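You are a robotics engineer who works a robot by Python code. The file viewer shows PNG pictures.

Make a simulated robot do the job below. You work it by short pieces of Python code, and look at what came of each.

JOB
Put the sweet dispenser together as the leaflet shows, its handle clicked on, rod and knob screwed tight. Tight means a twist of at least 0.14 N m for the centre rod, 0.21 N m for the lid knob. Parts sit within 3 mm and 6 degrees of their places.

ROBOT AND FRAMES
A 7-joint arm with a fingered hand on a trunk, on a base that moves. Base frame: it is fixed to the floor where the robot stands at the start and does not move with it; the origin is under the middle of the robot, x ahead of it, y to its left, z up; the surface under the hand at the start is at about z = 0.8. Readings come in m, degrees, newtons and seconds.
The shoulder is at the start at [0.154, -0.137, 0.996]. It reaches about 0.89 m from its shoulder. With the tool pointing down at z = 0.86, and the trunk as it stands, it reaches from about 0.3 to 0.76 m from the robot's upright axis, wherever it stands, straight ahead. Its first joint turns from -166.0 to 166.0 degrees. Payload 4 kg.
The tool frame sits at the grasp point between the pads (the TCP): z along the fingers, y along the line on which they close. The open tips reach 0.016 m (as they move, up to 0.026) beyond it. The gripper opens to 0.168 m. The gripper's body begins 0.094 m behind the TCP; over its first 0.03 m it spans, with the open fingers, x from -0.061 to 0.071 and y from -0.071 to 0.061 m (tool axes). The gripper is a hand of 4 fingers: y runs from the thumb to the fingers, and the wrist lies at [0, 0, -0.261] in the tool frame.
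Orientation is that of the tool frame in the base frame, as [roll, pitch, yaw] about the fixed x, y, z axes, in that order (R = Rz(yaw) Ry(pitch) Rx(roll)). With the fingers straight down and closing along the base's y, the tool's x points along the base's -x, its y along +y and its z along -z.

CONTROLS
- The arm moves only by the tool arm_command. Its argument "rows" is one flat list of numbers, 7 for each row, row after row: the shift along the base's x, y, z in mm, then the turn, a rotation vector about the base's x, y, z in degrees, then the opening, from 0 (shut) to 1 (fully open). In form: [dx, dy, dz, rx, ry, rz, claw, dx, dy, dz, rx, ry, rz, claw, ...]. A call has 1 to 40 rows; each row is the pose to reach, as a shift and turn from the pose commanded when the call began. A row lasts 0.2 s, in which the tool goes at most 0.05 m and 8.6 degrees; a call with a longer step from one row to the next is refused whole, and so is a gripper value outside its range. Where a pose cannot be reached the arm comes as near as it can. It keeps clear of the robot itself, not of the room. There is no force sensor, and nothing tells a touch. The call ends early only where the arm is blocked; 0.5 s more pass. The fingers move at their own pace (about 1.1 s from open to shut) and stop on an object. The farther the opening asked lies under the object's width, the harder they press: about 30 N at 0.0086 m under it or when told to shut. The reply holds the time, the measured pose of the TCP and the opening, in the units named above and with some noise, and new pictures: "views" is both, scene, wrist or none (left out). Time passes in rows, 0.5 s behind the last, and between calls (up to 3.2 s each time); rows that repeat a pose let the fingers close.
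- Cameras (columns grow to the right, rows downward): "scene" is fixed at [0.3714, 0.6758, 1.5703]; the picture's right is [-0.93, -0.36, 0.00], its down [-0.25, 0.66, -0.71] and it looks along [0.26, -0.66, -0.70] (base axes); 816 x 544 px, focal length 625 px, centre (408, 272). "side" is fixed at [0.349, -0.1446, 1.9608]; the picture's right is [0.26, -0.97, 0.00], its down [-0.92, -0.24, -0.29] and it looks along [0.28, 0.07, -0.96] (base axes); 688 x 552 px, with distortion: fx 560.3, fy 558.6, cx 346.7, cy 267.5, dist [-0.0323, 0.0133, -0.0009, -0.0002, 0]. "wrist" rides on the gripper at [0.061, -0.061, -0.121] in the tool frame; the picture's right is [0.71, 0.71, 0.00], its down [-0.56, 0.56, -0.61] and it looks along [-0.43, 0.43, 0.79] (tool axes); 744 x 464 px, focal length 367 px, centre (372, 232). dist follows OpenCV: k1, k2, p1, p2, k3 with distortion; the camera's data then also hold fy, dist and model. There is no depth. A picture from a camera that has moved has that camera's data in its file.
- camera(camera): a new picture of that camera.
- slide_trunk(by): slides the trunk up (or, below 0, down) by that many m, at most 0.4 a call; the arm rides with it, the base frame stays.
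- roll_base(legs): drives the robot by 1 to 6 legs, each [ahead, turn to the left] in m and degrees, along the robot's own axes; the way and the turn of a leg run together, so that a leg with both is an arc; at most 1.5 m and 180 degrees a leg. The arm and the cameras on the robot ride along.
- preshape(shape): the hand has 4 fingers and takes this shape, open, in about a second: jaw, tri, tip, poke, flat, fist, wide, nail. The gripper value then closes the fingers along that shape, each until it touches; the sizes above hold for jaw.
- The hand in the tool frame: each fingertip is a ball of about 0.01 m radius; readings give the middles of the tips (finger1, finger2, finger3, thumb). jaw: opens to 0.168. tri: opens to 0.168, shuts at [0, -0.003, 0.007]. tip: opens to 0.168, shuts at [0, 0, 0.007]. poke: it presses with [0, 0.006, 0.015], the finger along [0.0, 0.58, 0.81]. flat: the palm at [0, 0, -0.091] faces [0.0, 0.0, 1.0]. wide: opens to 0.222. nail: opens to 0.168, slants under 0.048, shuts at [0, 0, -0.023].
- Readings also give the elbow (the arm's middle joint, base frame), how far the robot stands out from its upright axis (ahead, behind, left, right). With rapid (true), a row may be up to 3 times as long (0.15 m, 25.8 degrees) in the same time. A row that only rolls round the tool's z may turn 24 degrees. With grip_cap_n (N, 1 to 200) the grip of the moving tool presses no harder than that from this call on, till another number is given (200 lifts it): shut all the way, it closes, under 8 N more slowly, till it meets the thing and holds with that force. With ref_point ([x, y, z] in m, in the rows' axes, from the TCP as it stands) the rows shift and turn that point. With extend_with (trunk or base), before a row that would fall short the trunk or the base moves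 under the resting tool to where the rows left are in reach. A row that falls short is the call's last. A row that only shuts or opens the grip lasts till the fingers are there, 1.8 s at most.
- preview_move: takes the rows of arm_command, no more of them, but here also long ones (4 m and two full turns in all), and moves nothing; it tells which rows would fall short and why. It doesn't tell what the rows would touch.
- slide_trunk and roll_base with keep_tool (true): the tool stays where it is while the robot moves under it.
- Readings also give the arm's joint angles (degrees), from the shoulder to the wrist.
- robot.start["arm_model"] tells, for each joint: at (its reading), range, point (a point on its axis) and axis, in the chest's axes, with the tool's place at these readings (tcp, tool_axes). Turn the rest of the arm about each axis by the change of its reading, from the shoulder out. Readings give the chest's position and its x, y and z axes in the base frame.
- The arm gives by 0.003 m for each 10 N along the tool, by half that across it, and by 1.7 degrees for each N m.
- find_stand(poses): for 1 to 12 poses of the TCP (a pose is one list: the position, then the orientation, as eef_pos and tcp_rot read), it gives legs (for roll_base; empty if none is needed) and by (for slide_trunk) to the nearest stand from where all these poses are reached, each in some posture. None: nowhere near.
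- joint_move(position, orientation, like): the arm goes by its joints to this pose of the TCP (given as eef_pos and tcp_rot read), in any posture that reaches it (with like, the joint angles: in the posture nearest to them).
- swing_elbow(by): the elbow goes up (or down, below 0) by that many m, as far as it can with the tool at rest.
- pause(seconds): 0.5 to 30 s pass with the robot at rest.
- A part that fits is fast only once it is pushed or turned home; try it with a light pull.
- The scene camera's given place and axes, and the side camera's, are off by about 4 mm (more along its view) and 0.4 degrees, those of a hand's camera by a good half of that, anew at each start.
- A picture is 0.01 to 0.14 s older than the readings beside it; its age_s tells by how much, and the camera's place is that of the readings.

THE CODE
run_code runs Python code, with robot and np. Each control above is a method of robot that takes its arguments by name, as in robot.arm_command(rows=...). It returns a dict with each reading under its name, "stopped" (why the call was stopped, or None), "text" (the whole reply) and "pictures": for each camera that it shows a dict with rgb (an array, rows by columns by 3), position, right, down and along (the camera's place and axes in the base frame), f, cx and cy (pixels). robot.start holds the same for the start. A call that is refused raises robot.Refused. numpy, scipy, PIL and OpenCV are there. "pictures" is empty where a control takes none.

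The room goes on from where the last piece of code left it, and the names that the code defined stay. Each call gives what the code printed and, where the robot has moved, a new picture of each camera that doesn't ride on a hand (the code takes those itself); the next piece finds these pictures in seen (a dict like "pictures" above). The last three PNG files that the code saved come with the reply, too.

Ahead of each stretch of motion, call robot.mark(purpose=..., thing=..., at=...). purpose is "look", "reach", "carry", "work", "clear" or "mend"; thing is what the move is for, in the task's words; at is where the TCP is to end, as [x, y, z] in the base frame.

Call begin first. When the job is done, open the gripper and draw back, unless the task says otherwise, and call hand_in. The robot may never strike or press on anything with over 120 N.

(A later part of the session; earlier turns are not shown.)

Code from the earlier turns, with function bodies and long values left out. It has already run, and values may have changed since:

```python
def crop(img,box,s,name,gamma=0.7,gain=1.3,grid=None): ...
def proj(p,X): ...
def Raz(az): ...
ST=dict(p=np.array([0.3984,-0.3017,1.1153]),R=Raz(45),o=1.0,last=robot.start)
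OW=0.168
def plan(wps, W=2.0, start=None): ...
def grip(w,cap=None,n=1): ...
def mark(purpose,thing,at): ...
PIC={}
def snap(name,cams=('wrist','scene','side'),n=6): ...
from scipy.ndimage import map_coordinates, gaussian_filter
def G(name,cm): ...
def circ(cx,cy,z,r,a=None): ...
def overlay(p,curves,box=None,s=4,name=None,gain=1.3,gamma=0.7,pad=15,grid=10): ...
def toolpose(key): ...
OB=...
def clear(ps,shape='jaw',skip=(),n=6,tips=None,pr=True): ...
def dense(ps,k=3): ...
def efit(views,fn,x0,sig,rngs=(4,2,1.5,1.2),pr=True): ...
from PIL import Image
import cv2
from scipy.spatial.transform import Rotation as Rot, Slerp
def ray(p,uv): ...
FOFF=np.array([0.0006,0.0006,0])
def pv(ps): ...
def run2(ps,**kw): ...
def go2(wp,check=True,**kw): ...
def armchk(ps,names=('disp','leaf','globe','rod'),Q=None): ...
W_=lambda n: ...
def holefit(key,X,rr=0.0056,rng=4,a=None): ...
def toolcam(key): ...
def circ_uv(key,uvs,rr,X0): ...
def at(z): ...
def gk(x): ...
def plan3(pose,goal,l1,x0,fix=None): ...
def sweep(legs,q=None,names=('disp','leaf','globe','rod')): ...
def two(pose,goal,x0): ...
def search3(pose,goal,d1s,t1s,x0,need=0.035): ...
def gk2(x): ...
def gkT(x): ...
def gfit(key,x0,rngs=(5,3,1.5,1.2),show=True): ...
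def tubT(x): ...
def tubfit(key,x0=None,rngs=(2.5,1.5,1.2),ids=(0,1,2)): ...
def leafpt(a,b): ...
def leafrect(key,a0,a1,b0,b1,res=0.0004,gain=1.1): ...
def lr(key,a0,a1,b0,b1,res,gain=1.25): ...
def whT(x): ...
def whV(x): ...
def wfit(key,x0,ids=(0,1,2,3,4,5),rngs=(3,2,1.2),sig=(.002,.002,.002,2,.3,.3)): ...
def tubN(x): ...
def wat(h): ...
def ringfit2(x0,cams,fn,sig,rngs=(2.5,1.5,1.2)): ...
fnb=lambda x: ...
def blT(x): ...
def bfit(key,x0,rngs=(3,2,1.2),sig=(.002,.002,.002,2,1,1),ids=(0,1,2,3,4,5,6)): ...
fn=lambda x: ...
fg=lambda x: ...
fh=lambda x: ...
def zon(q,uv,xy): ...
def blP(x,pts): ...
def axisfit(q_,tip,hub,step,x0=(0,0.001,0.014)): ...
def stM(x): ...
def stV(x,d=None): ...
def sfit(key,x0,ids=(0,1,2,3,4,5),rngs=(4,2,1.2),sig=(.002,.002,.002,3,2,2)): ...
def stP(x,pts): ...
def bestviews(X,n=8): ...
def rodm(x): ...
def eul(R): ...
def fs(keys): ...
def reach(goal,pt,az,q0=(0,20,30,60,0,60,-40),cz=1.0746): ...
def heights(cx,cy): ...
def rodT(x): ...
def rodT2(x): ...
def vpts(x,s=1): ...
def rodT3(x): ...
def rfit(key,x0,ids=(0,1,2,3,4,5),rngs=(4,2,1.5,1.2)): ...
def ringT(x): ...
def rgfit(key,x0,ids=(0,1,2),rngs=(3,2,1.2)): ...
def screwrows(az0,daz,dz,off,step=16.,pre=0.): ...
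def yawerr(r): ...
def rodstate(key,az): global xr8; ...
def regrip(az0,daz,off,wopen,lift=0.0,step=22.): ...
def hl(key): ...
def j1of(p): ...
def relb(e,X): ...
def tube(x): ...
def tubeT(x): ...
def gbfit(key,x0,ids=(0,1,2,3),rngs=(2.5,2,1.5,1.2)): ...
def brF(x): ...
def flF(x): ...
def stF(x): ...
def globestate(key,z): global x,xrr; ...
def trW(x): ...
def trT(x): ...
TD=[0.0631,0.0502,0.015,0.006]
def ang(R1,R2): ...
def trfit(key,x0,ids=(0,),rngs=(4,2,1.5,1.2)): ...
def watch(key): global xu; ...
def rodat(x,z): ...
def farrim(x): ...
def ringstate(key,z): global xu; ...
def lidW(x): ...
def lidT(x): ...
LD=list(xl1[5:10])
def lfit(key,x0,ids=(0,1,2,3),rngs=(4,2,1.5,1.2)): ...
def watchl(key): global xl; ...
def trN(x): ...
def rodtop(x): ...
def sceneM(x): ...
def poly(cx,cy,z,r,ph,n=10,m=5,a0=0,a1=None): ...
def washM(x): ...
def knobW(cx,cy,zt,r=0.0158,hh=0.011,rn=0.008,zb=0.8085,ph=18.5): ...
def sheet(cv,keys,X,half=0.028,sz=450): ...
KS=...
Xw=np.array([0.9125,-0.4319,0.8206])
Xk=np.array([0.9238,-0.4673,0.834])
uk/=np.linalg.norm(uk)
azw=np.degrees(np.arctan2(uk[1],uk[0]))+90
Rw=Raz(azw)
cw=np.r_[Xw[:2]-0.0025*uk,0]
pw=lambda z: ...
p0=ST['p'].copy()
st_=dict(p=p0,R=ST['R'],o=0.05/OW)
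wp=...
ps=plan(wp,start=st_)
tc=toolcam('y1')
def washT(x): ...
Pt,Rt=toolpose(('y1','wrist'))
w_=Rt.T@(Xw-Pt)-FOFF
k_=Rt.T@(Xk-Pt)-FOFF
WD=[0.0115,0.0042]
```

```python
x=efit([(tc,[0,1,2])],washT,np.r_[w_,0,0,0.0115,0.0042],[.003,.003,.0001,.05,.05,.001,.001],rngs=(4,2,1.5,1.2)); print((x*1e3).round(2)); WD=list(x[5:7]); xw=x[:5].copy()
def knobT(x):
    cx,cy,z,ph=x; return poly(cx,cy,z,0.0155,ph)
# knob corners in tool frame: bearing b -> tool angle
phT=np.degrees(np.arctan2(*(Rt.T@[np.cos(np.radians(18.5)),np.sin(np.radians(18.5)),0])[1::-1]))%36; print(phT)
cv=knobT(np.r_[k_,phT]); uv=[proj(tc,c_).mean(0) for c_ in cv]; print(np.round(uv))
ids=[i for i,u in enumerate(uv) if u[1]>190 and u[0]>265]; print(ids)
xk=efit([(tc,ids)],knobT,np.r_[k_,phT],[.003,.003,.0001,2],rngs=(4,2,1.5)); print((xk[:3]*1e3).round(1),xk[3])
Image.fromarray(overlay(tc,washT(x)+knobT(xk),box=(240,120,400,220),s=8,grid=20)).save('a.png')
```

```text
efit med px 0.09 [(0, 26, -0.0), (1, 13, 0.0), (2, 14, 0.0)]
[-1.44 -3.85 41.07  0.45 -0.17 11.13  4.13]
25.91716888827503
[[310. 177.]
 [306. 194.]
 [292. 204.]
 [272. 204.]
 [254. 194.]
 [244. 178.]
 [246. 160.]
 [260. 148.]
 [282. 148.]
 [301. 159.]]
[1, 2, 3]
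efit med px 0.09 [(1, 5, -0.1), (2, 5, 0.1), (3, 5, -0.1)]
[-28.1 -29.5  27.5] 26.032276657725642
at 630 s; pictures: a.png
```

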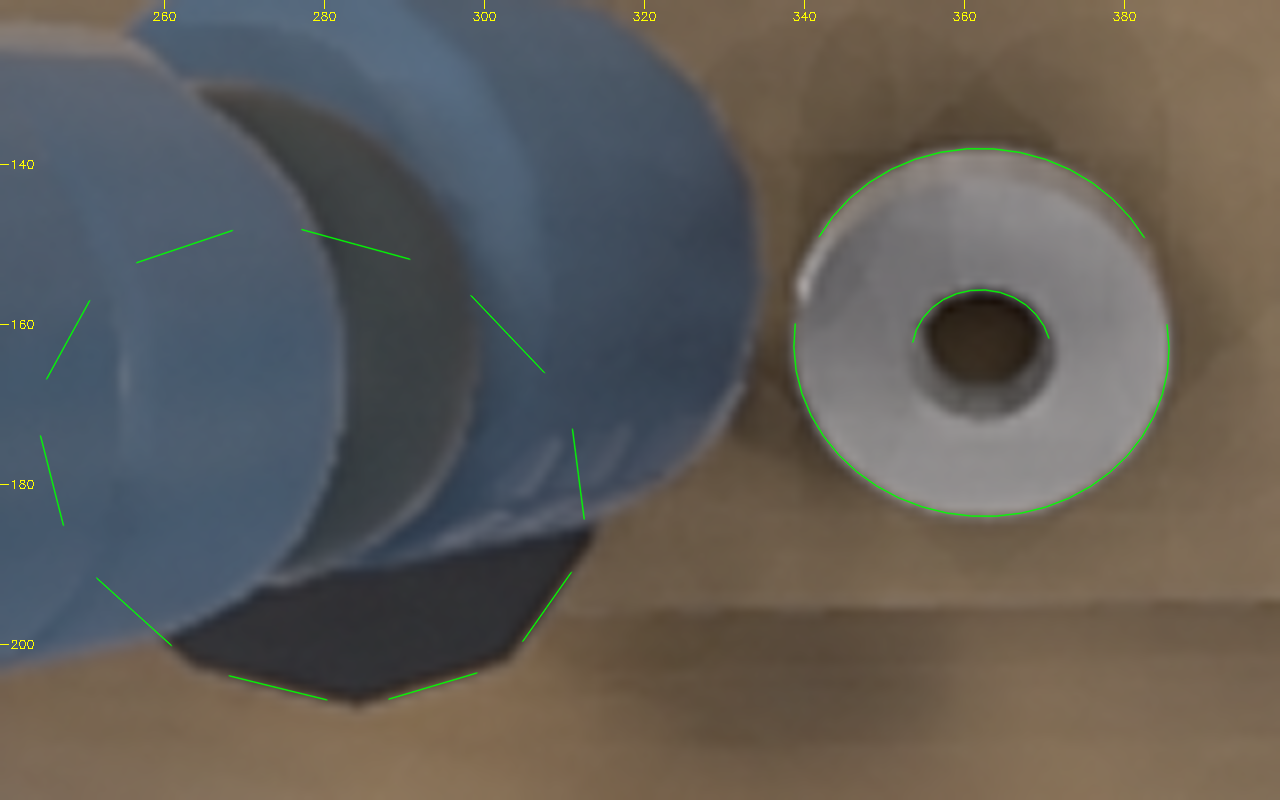

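```python
p_=ST['p']+ST['R']@np.array([0.0001,-0.0013,0])
r=go2([(p_+[0,0,-0.008],None,0.044,0.2),(p_+[0,0,-0.036],None,0.044,0.2)]); print(r['fingertips'])
snap('y2',cams=('wrist','scene'),n=4); tc=toolcam('y2')
x=efit([(tc,[0,1,2])],washT,[-0.0016,-0.0025,0.005,0,0],[.003,.003,.003,.05,.05],rngs=(5,3,2,1.5,1.2)); print((x[:3]*1e3).round(2))
cv=knobT([-0.0282,-0.0282,x[2]-0.0136,26])
Image.fromarray(overlay(tc,washT(x)+cv,box=(220,120,480,300),s=4.5,grid=20)).save('a.png')
```

```text
t 631.7 pos [0.9119, -0.4318, 0.827] open 0.044 q [-19.8, -6.7, 56.1, 62.2, -0.4, 61.8, -66.8] err [ 0.6 -0.4  1. ] 0.32
[[0.0313, 0.0001, 0.0071], [0.0001, 0.0319, 0.0065], [-0.0322, 0.0002, 0.0069], [0.0, -0.0306, 0.0076]]
efit med px 0.07 [(0, 26, -0.0), (1, 14, -0.2), (2, 16, 0.1)]
[-2.21 -1.8   6.71]
at 632 s; pictures: scene, side, a.png
```

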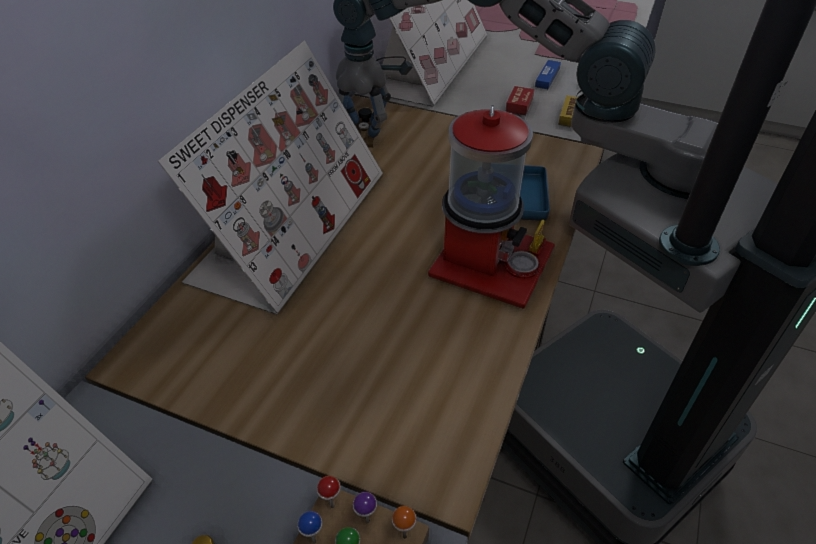

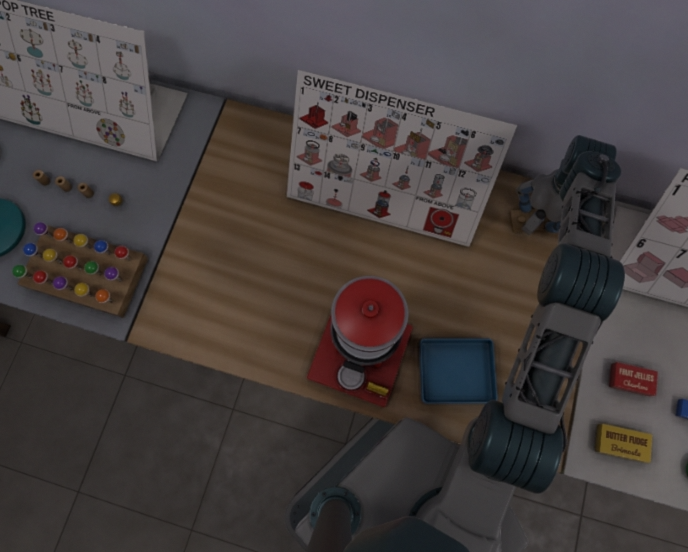

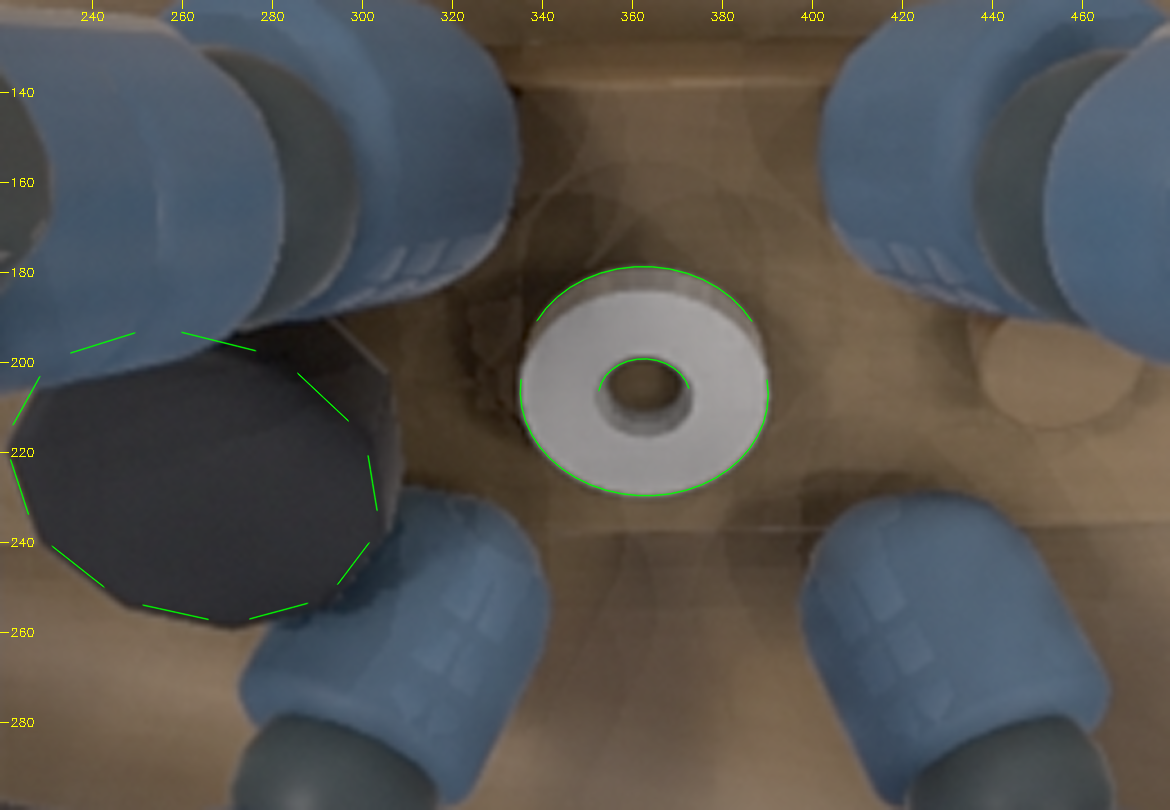

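```python
for k in ('y1','y2'): print(k,toolpose((k,'wrist'))[0])
t1=toolcam('y1'); t2=toolcam('y2')
def tz(t,u,v,z):
    d=ray(t,u,v) if ray.__code__.co_argcount==3 else ray(t,np.array([u,v]))
    return t['position']+d*(z-t['position'][2])/d[2]
def vedge(t,u,v0,pol):
    im=gaussian_filter(t['rgb'].astype(float).mean(2),0.6); pr_=im[int(v0)-4:int(v0)+5,u-6:u+7].mean(1); g=np.diff(pr_)*pol; i=g.argmax(); off=0.5*(g[i-1]-g[i+1])/(g[i-1]-2*g[i]+g[i+1]) if 0<i<len(g)-1 else 0
    return int(v0)-4+i+0.5+off
e=[vedge(t1,368,103,1),vedge(t1,368,196,-1),vedge(t2,368,138,1),vedge(t2,368,237,-1)]; print(e)
n_=np.array([-1,1,0])/2**.5
w1=np.array([-0.00144,-0.00385,0]); w2=np.array([-0.00221,-0.0018,0])
for dz in (0.008,0.010,0.012,0.014):
    print(dz,[round((tz(t,368,v,z+dz)-w)@n_*1e3,1) for t,v,z,w in ((t1,e[0],0.0415,w1),(t1,e[1],0.0415,w1),(t2,e[2],0.0067,w2),(t2,e[3],0.0067,w2))])
# joint fit of washer radius and depth with the known descent
dzz=toolpose(('y1','wrist'))[0][2]-toolpose(('y2','wrist'))[0][2]; print(dzz)
for ro in (0.0109,0.011,0.0111,0.0112,0.0113):
    WD=[ro,0.00413]
    a=efit([(t1,[0,2])],washT,[-0.0014,-0.0038,0.041,0,0],[.003,.003,.005,.02,.02],rngs=(2,1.5,1.2),pr=False); b=efit([(t2,[0,2])],washT,[-0.0022,-0.0018,0.0067,0,0],[.003,.003,.005,.02,.02],rngs=(2,1.5,1.2),pr=False)
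    print(ro,(a[:3]*1e3).round(1),(b[:3]*1e3).round(1))
WD=[0.0111,0.00413]
```

```text
y1 [ 0.91324728 -0.42814976  0.86169489]
y2 [ 0.91036465 -0.42957314  0.82788825]
[np.float64(101.89931840998364), np.float64(195.33206341903517), np.float64(136.67497534945448), np.float64(237.5107443741547)]
0.008 [np.float64(-26.4), np.float64(23.0), np.float64(-26.9), np.float64(21.8)]
0.01 [np.float64(-25.7), np.float64(24.2), np.float64(-26.0), np.float64(23.4)]
0.012 [np.float64(-25.0), np.float64(25.5), np.float64(-25.2), np.float64(25.0)]
0.014 [np.float64(-24.4), np.float64(26.7), np.float64(-24.3), np.float64(26.6)]
0.033806644321078716
0.0109 [-0.4 -4.8 38.2] [-1.2 -2.8  4.5]
0.011 [-0.9 -4.4 39.5] [-1.7 -2.3  5.5]
0.0111 [-1.3 -4.  40.7] [-2.2 -1.9  6.5]
0.0112 [-1.8 -3.5 42. ] [-2.7 -1.4  7.6]
0.0113 [-2.3 -3.1 43.3] [-3.2 -0.9  8.6]
at 632 s; pictures: none, as the robot has not moved
```

```python
p_=ST['p']+[0,0,-0.0012]
r=run2([(p_,ST['R'],ST['o']),(p_,ST['R'],0.0)],grip_cap_n=7); print(r['fingertips'])
snap('y3',cams=('wrist',),n=4); tc=toolcam('y3')
Image.fromarray(overlay(tc,washT([0,0,0.0062,0,0])+cv,box=(220,120,480,300),s=4.5,grid=20)).save('a.png')
```

```text
t 632.6 pos [0.9119, -0.4322, 0.827] open 0.0283 q [-19.8, -6.7, 56.0, 62.3, -0.3, 61.7, -66.9] err [ 0.6 -0.8  2.2] 0.23
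[[0.0232, -0.0003, 0.0067], [0.0, 0.024, 0.007], [-0.0235, 0.0006, 0.0078], [0.0005, -0.0238, 0.0066]]
at 633 s; pictures: scene, side, a.png
```

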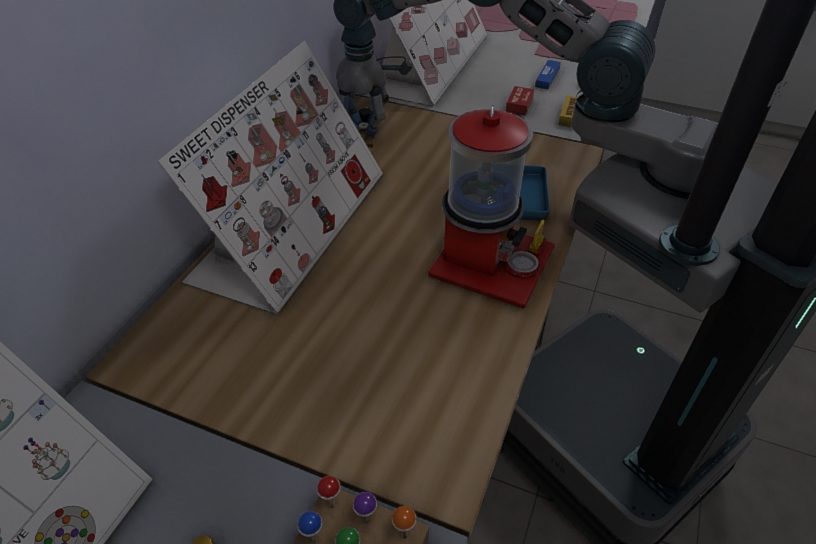

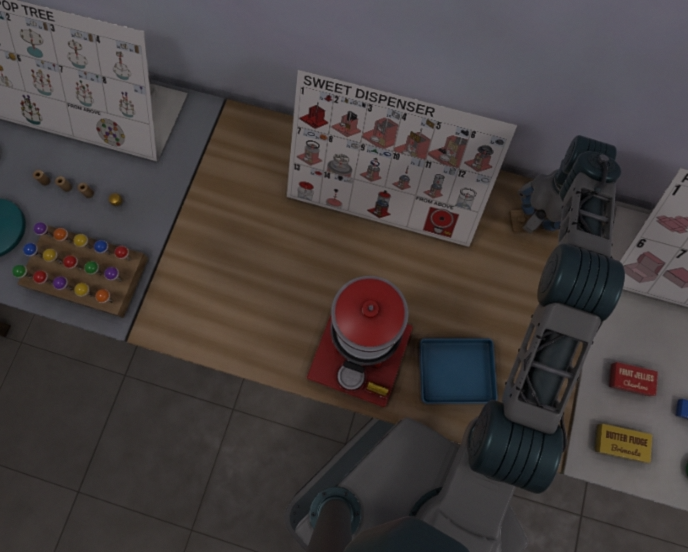

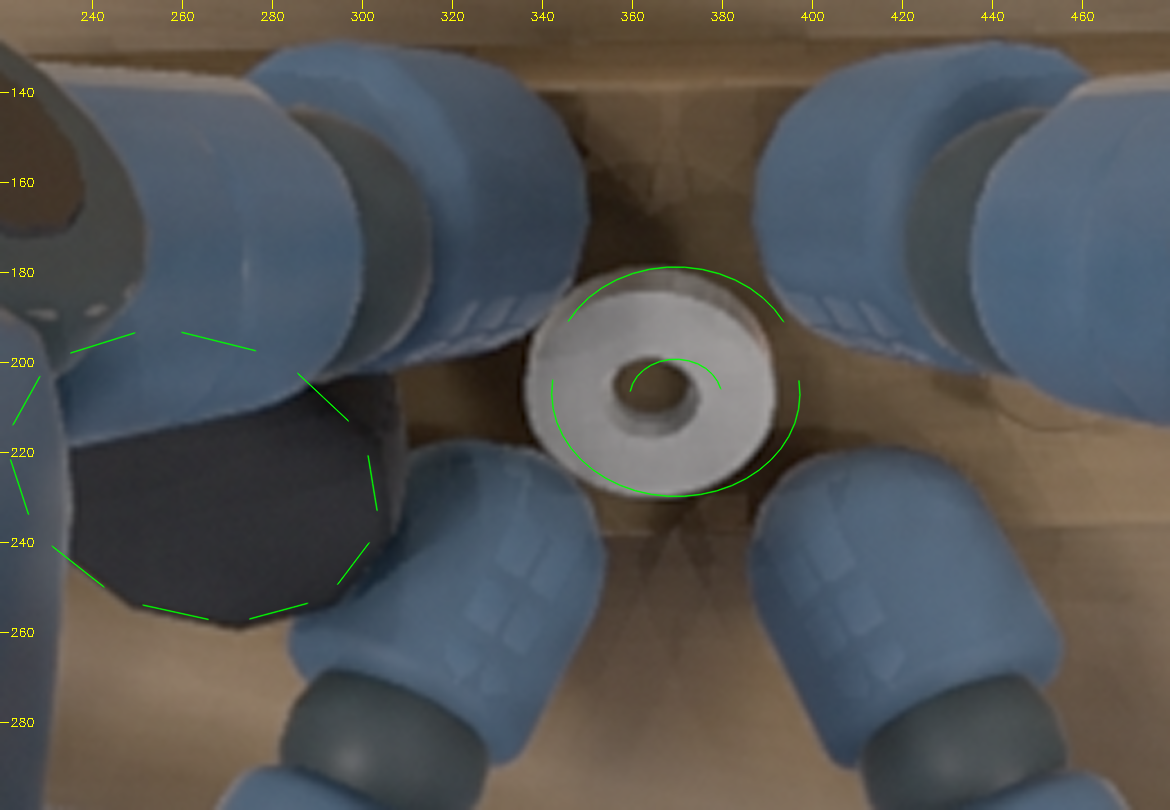

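```python
r=grip(0.0,cap=12,n=3)
snap('y4',cams=('wrist',),n=4); tc=toolcam('y4')
Image.fromarray(overlay(tc,washT([0,0,0.0062,0,0])+cv,box=(220,120,480,300),s=4.5,grid=20)).save('a.png')
```

```text
t 633.5 pos [0.9124, -0.4312, 0.8263] rot [179.8, 0.0, 152.6] open 0.0197 q [-19.8, -6.7, 56.0, 62.4, -0.6, 61.4, -66.7] stopped None err mm [1.1 0.2 1.5] deg 0.23
tips [[0.0167, -0.0002, 0.0065], [0.0002, 0.0168, 0.0051], [-0.0168, -0.0001, 0.006], [-0.0001, -0.0168, 0.0055]]
at 634 s; pictures: scene, side, a.png
```

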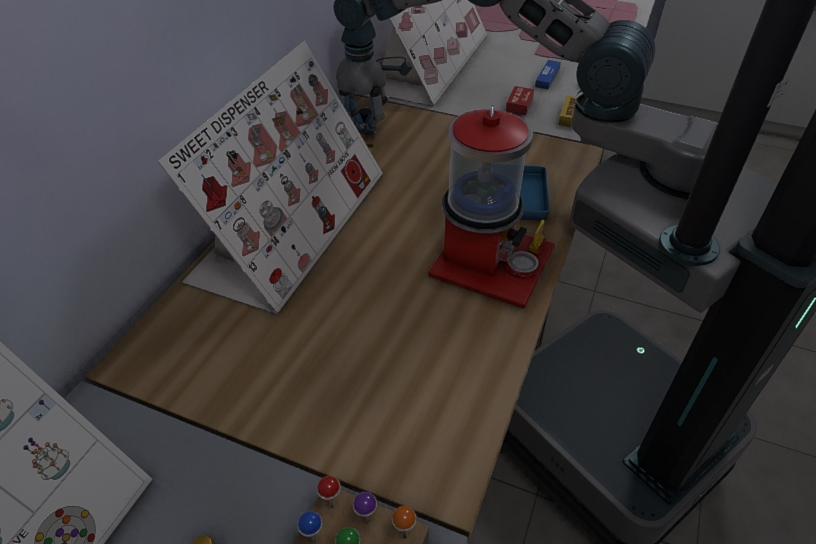

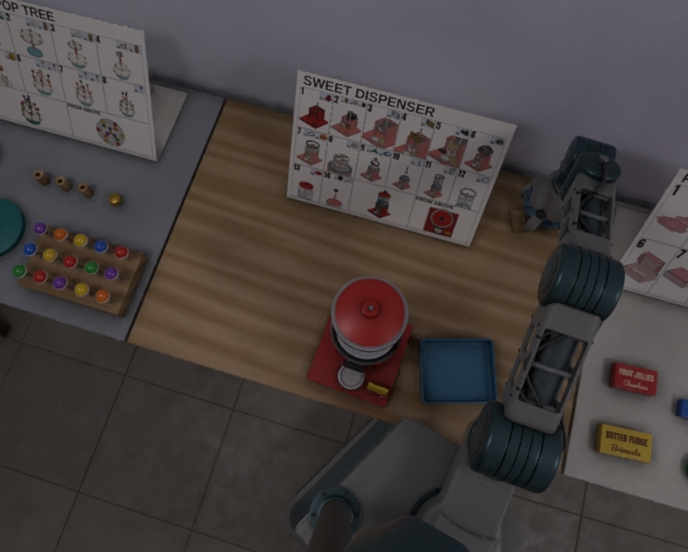

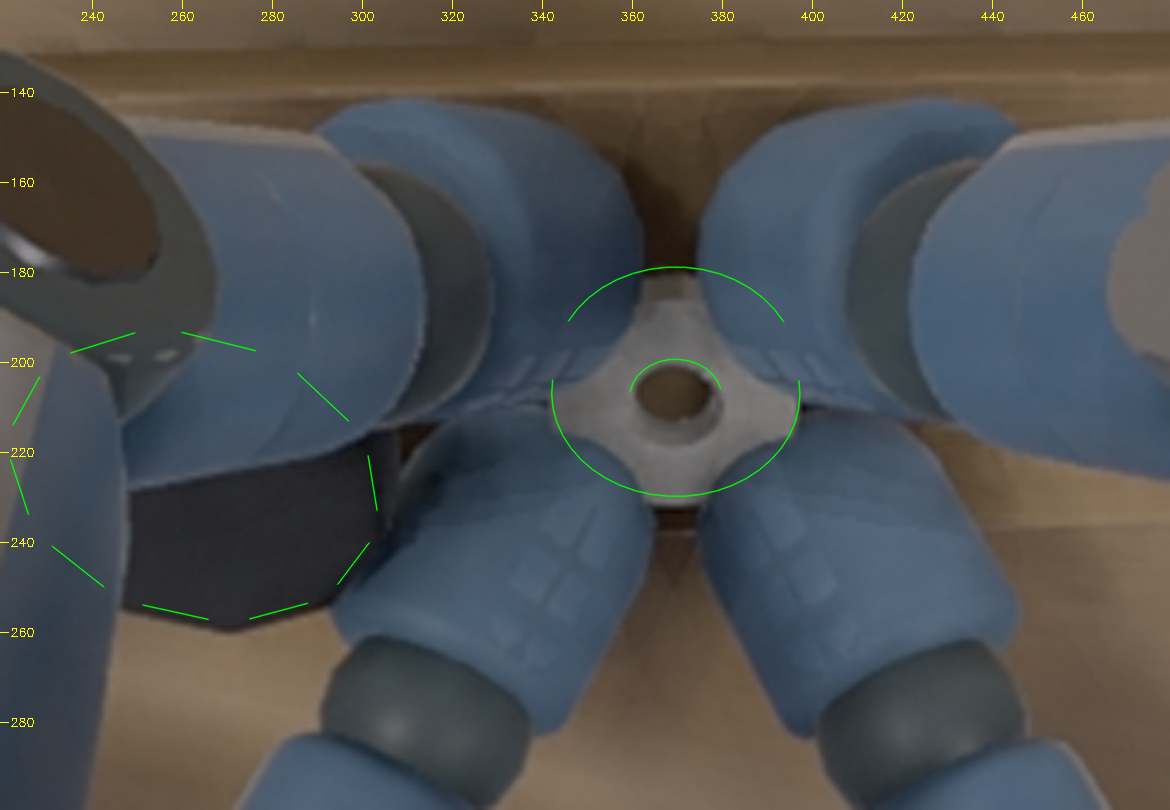

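```python
def washH(x):
    cx,cy,z,ax,ay=x[:5]; ro,ri=WD; R_=Rot.from_rotvec(np.radians([ax,ay,0])).as_matrix(); o=np.array([cx,cy,z])
    cur=[circ(0,0,0,ro,135+np.arange(-14,15,4)),circ(0,0,0,ri,np.arange(0,360,15)),circ(0,0,0.004,ro,-45+np.arange(-12,13,4)),circ(0,0,0.004,ri,135+np.arange(-45,46,10)),circ(0,0,0,ro,-45+np.arange(-12,13,4))]
    return [o+cv@R_.T for cv in cur]
def wfit(key,x0):
    tc=toolcam(key); x=efit([(tc,[0,1,2,3,4])],washH,x0,[.0005,.0005,.002,3,3],rngs=(2,1.5,1.2)); print(key,'washer top',(x[:3]*1e3).round(1),'tilt',x[3:5].round(1)); return x,overlay(tc,washH(x),box=(310,150,430,270),s=7,grid=20)
xw,im0=wfit('y4',[0,0,0.0052,0,0])
pR=np.array([0.5545,-0.1293,1.128])-Raz(azw)@FOFF
mark('carry','washer',[pR[0],pR[1],1.104])
r=go2([(ST['p']+[0,0,0.045],None,None,0.18)]); print(r['fingertips'])
snap('y5',cams=('wrist',),n=4); xw,im1=wfit('y5',xw)
Image.fromarray(np.hstack([im0,im1])).save('a.png')
```

```text
efit med px 0.17 [(0, 8, 0.2), (1, 20, -0.2), (2, 7, 0.0), (3, 10, -0.2), (4, 7, 0.0)]
y4 washer top [-0.1  0.   4.8] tilt [ 0.9 -0.5]
t 635.5 pos [0.912, -0.4319, 0.8683] open 0.0196 q [-19.8, -6.7, 51.9, 61.2, -0.7, 66.8, -66.6] err [ 0.7 -0.5 -1.5] 0.23
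[[0.0167, -0.0002, 0.0065], [0.0002, 0.0168, 0.0051], [-0.0168, -0.0001, 0.006], [-0.0001, -0.0168, 0.0055]]
efit med px 0.22 [(0, 7, 0.9), (1, 20, -0.0), (2, 6, 0.2), (3, 10, -0.1), (4, 7, 0.0)]
y5 washer top [-0.   0.2  4.7] tilt [ 1.1 -1.4]
at 635 s; pictures: scene, side, a.png
```

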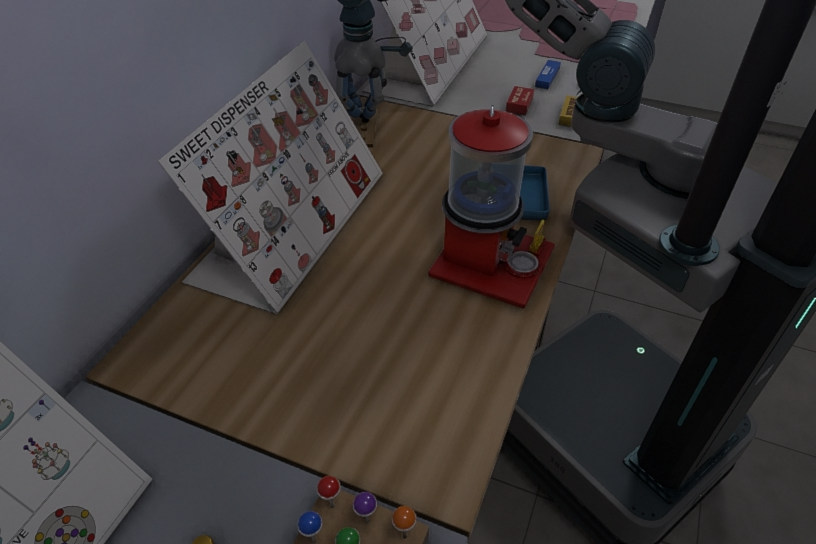

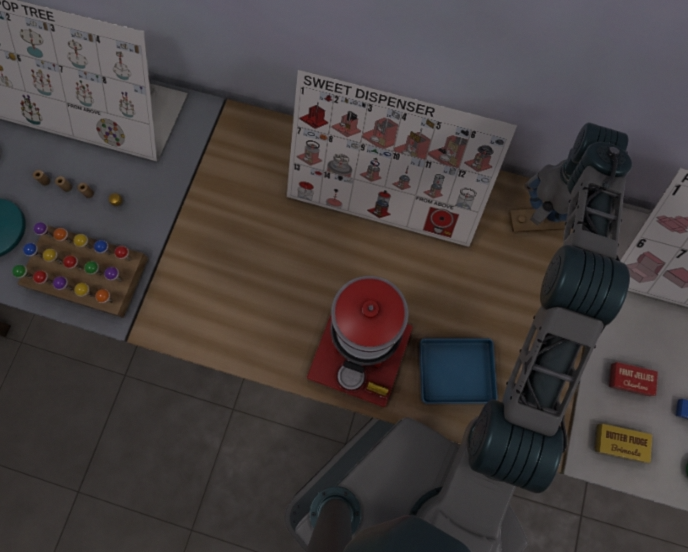

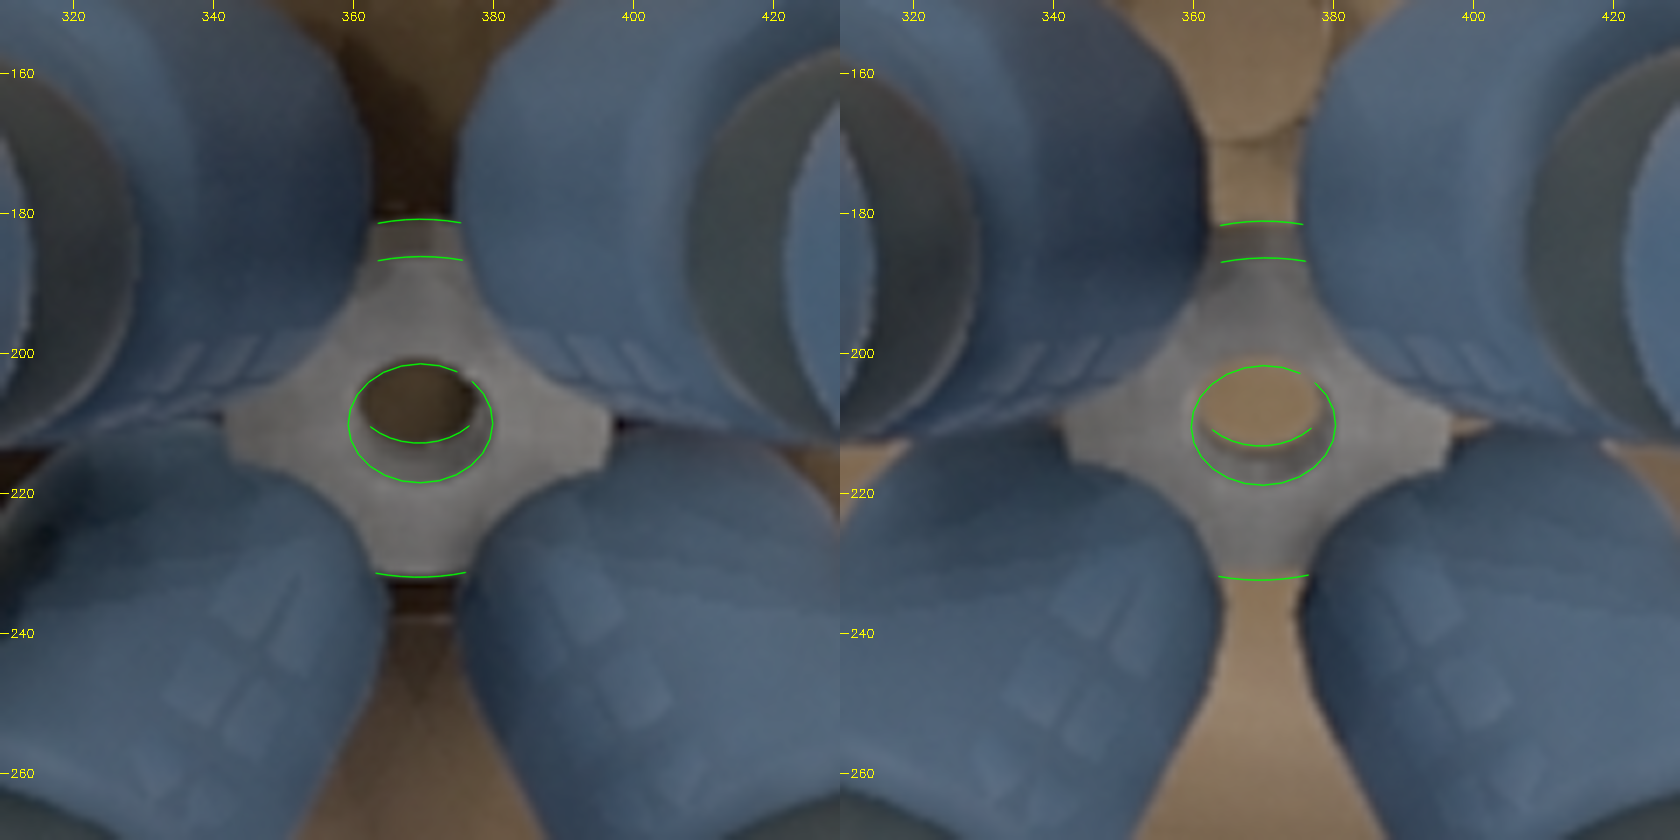

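```python
wp=[([0.86,-0.405,0.94],None,None,0.35),([0.66,-0.25,1.138],None,None,0.4),([pR[0],pR[1],1.142],None,None,0.35),([pR[0],pR[1],1.126],None,None,0.2)]
ps=plan(wp); print(len(ps)); clear(dense(ps),skip=('washer',)); armchk(ps,names=('disp','leaf','globe','rod','leaf3'))
r=go2(wp); print(r['fingertips'])
snap('y6'); xw,im1=wfit('y6',xw); tc=toolcam('y6')
Pt,Rt=toolpose(('y6','wrist')); print(Pt)
zr=Pt[2]-1.0637
x=efit([(tc,[0,1])],trN,[0.0003,-0.0001,zr,0,0],[.003,.003,.001,.05,.05],rngs=(5,3,2,1.5)); print((x[:3]*1e3).round(2),x[3:].round(2))
Image.fromarray(np.hstack([overlay(tc,trN(x)[:2],box=(210,0,530,310),s=2.71,grid=20)[:840],im1[:840]])).save('a.png')
```

```text
39
clear: rod 4.3(r116,f1), knob 23.5(r0,f2), rack 45.1(r0,f0), leaf 51.0(r21,f1), table 54.1(r0,f0), topring 57.0(r116,f3)
arm: {'disp': (102, 38, 3), 'leaf': (379, 38, 3), 'globe': (69, 38, 5), 'rod': (125, 38, 5), 'leaf3': (440, 38, 5)} ik err 0.0 margin [110. 111.  64.  40.  84.  18. 105.] end [-54. -24. -20. 107.   0.  94. -16.]
t 643.7 pos [0.5563, -0.1311, 1.1252] open 0.0191 q [-54.5, -22.9, -20.4, 107.0, 2.1, 93.2, -18.4] err [ 1.5 -1.  -0.8] 0.23
[[0.0167, -0.0002, 0.0065], [0.0002, 0.0168, 0.0051], [-0.0164, -0.0001, 0.0059], [-0.0001, -0.0168, 0.0055]]
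efit med px 0.27 [(0, 8, 0.5), (1, 23, -0.1), (2, 6, 0.3), (3, 9, -0.3), (4, 7, -0.1)]
y6 washer top [-0.2  0.2  4.9] tilt [ 0.7 -1. ]
[ 0.55486458 -0.12931908  1.12682136]
efit med px 0.07 [(0, 19, -0.0), (1, 16, -0.0)]
[ 1.87  0.4  62.69] [0. 0.]
at 644 s; pictures: scene, side, a.png
```

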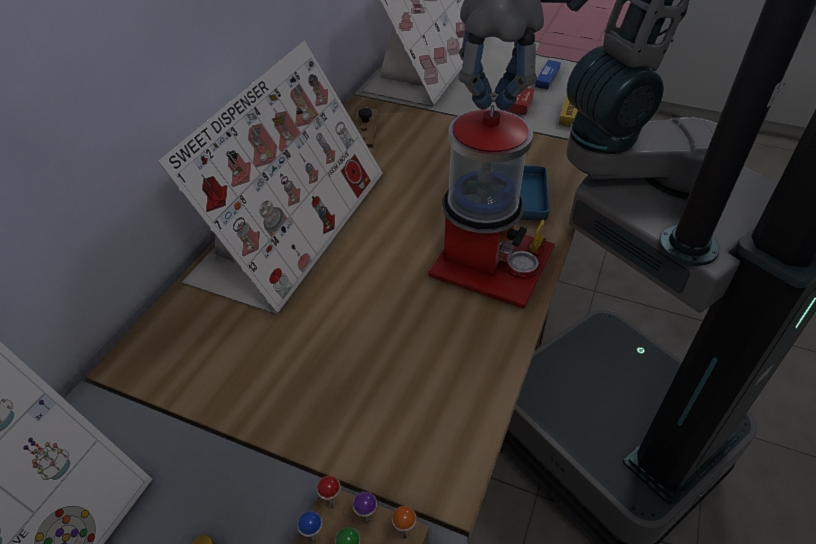

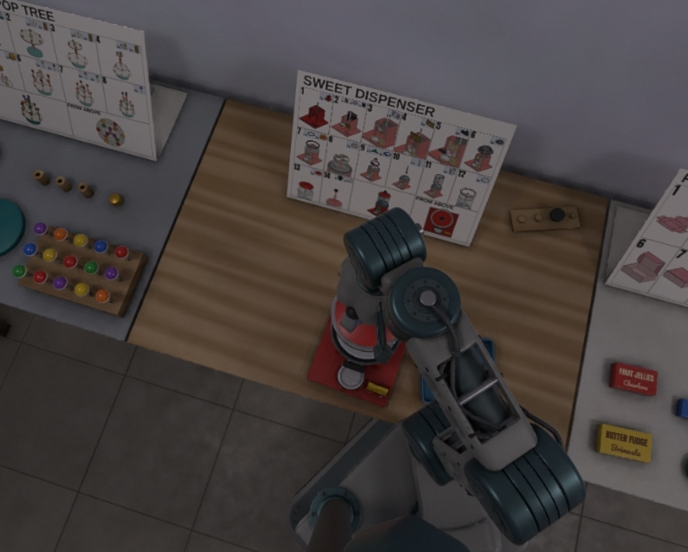

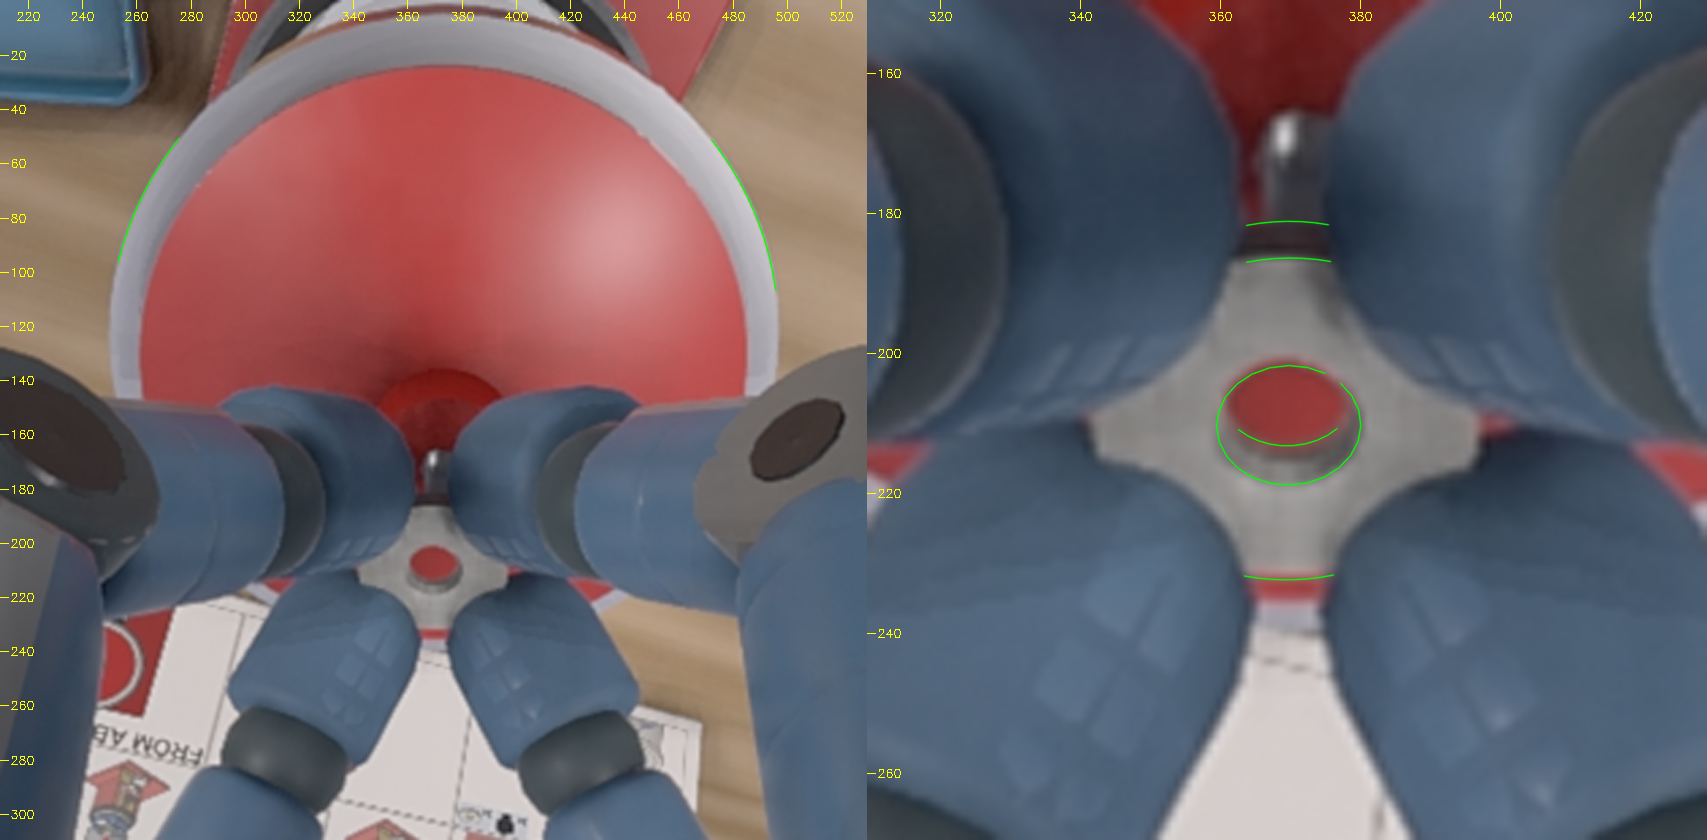

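```python
def topM(x):
    cx,cy,zt=x[:3]; a=np.r_[-45+np.arange(-85,86,3)]
    return [circ(cx,cy,zt-0.003,LD[0],a),circ(x[3],x[4],zt,TD[0],-45+np.arange(44,85,2)),circ(x[3],x[4],zt,TD[0],-45-np.arange(44,85,2))]
def topfit(key,x0,pr=True,rngs=(4,3,2,1.5)):
    tc=toolcam(key); x=efit([(tc,[0,1,2])],topM,x0,[.003,.003,.002,.003,.003],rngs=rngs,pr=pr)
    if pr: print(key,'lid',(x[:2]*1e3).round(2),'ring',(x[3:5]*1e3).round(2),'z',round(x[2]*1e3,2))
    return x
x0_=topfit('y0',[0,0,0.0785,0,0]); t0=toolcam('y0')
def tipM(x): return [circ(x[0],x[1],x[2],0.00204,np.arange(0,360,15)),circ(x[0],x[1],x[2]+0.001,0.003,135+np.arange(-80,81,16))]
xt=efit([(t0,[0,1])],tipM,[x0_[3]-0.0009,x0_[4],x0_[2]-0.042],[.002,.002,.0001],rngs=(2,1.5,1.2)); print('tip',(xt*1e3).round(2))
Rt0=toolpose(('y0','wrist'))[1]
TIPW=Rt0@np.r_[xt[:2]-(x0_[:2]+x0_[3:5])/2,0]; print('tip off (base)',TIPW*1e3)
def tipat(key,x):
    Rt=toolpose((key,'wrist'))[1]; t=np.r_[(x[:2]+x[3:5])/2,x[2]-0.042]+Rt.T@TIPW; print('rod tip in tool',(t*1e3).round(2)); return t
x6=topfit('y6',[0.0015,0.0004,0.0627,0.0019,0.0004]); t6=tipat('y6',x6)
Image.fromarray(np.hstack([overlay(t0,topM(x0_)+tipM(xt),box=(240,0,500,240),s=3.3,grid=20),overlay(tc,topM(x6)+tipM(t6),box=(240,0,500,240),s=3.3,grid=20)])).save('a.png')
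```

```text
efit med px 0.14 [(0, 49, 0.1), (1, 18, -0.0), (2, 18, 0.0)]
y0 lid [-0.95  0.92] ring [-0.57  0.5 ] z 78.15
efit med px 0.3 [(0, 19, -0.1), (1, 11, 0.6)]
tip [-1.89  1.39 36.15]
tip off (base) [ 1.31396717 -0.09887863  0.00382659]
efit med px 0.13 [(0, 57, 0.0), (1, 21, -0.0), (2, 21, -0.0)]
y6 lid [1.42 0.71] ring [1.84 0.39] z 62.49
rod tip in tool [ 0.42  1.07 20.49]
at 644 s; pictures: a.png
```

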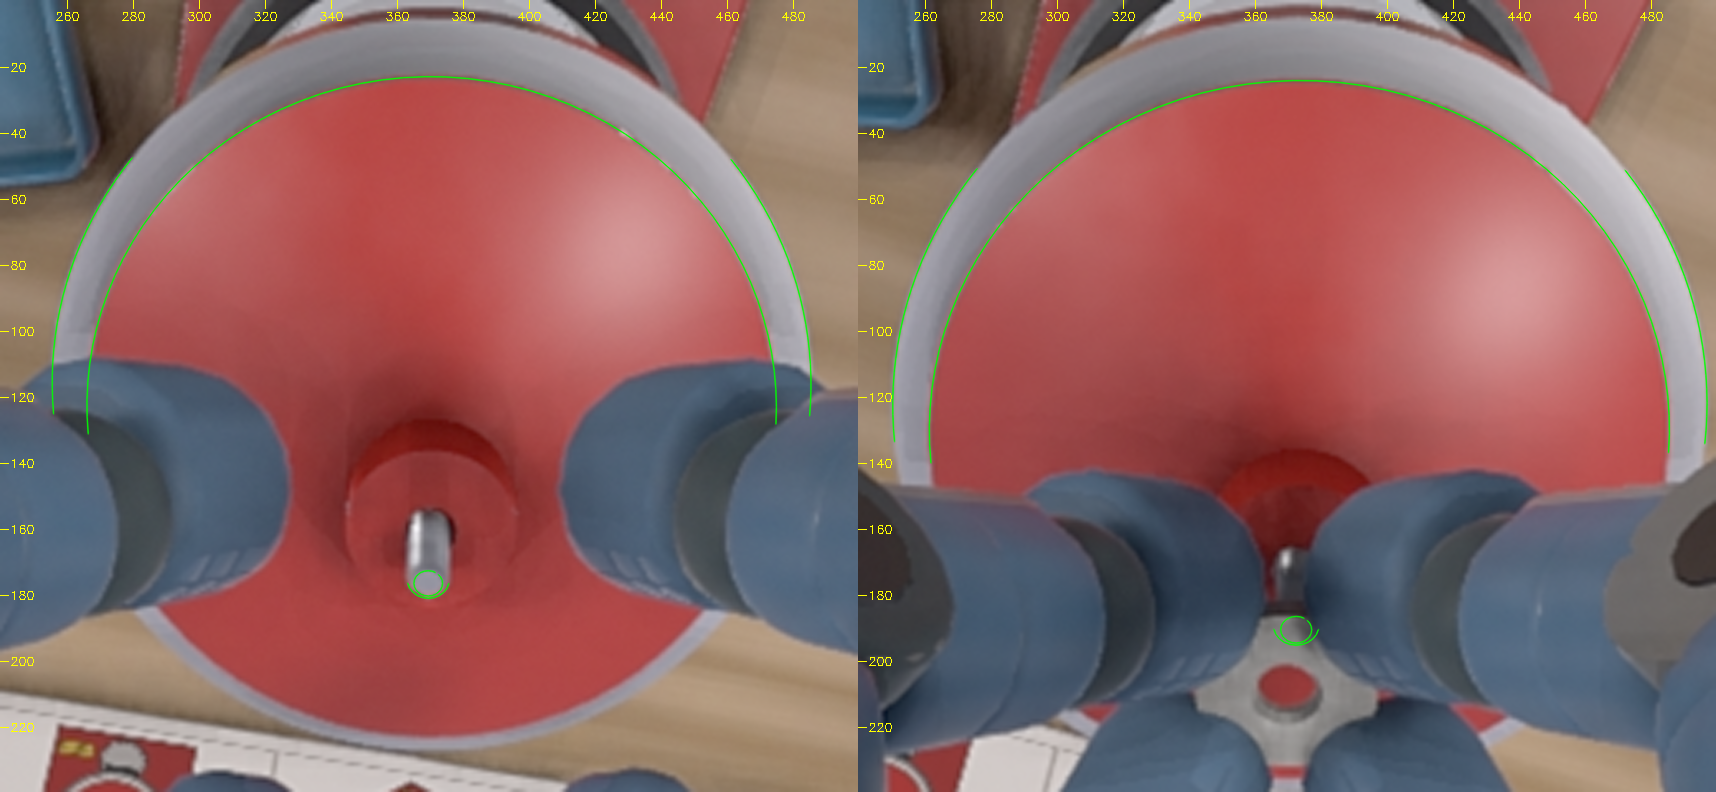

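```python
p_=ST['p']+ST['R']@np.array([0.0007,0.0007,0])
r=go2([(p_+[0,0,-0.0105],None,None,0.1)])
snap('y7',cams=('wrist',),n=4); xw,im1=wfit('y7',xw); tc=toolcam('y7')
x7=topfit('y7',x6+[-0.0007,-0.0007,-0.0105,-0.0007,-0.0007]); t7=tipat('y7',x7)
Image.fromarray(overlay(tc,tipM(t7),box=(330,150,410,250),s=9,grid=20)).save('a.png')
```

```text
t 645.3 pos [0.5561, -0.1301, 1.1141] open 0.019 q [-55.9, -21.4, -21.0, 109.6, 4.2, 91.1, -20.5] err [ 1.6 -0.9 -1.4] 0.23
efit med px 0.28 [(0, 8, 0.3), (1, 23, -0.3), (2, 6, 0.3), (3, 8, -0.1), (4, 7, -0.0)]
y7 washer top [-0.2  0.2  5.1] tilt [ 0.9 -1. ]
efit med px 0.18 [(0, 57, 0.1), (1, 20, -0.0), (2, 21, 0.0)]
y7 lid [ 0.75 -0.28] ring [ 1.14 -0.59] z 51.87
rod tip in tool [-0.27  0.09  9.87]
at 645 s; pictures: scene, side, a.png
```

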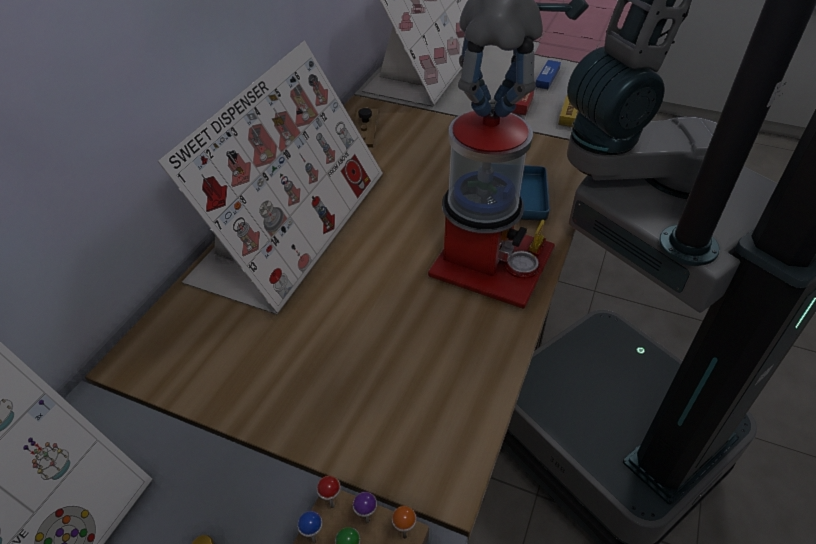

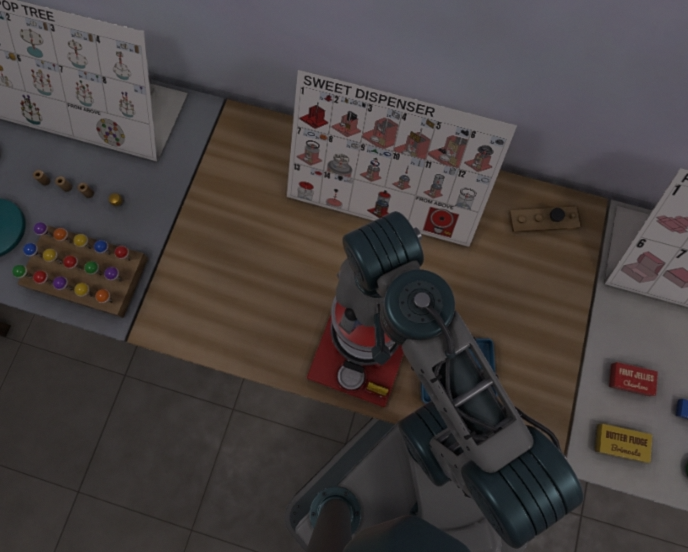

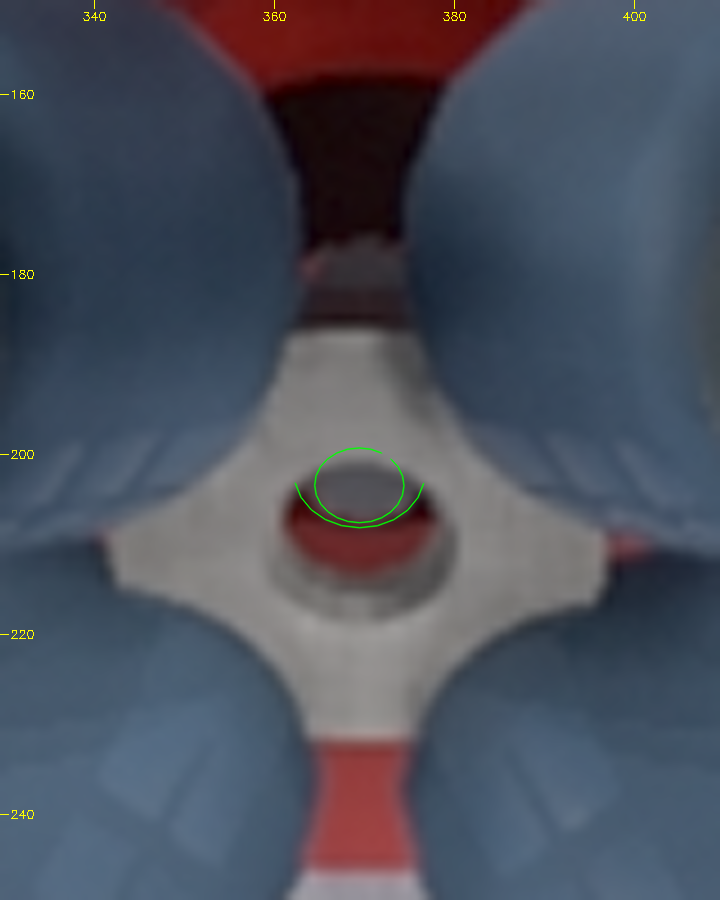

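```python
r=go2([(ST['p']+[0,0,-0.0095],None,None,0.08)]); print(r['fingertips'])
snap('y8',cams=('wrist',),n=4); tc=toolcam('y8')
x8=topfit('y8',x7+[0,0,-0.0095,0,0]); t8=tipat('y8',x8)
Image.fromarray(overlay(tc,tipM(t8)+washH(xw)[::2],box=(330,150,410,250),s=9,grid=20)).save('a.png')
```

```text
t 646.8 pos [0.5556, -0.1303, 1.1047] open 0.0195 q [-54.0, -24.9, -20.8, 111.3, 4.1, 89.3, -18.9] err [ 1.1 -1.1 -1.3] 0.18
[[0.0167, -0.0002, 0.0065], [0.0002, 0.0168, 0.0051], [-0.016, 0.0, 0.0046], [-0.0001, -0.0168, 0.0055]]
efit med px 0.13 [(0, 53, 0.0), (1, 18, -0.0), (2, 19, -0.0)]
y8 lid [0.52 0.28] ring [ 1.01 -0.12] z 42.11
rod tip in tool [-0.45  0.6   0.11]
at 647 s; pictures: scene, side, a.png
```

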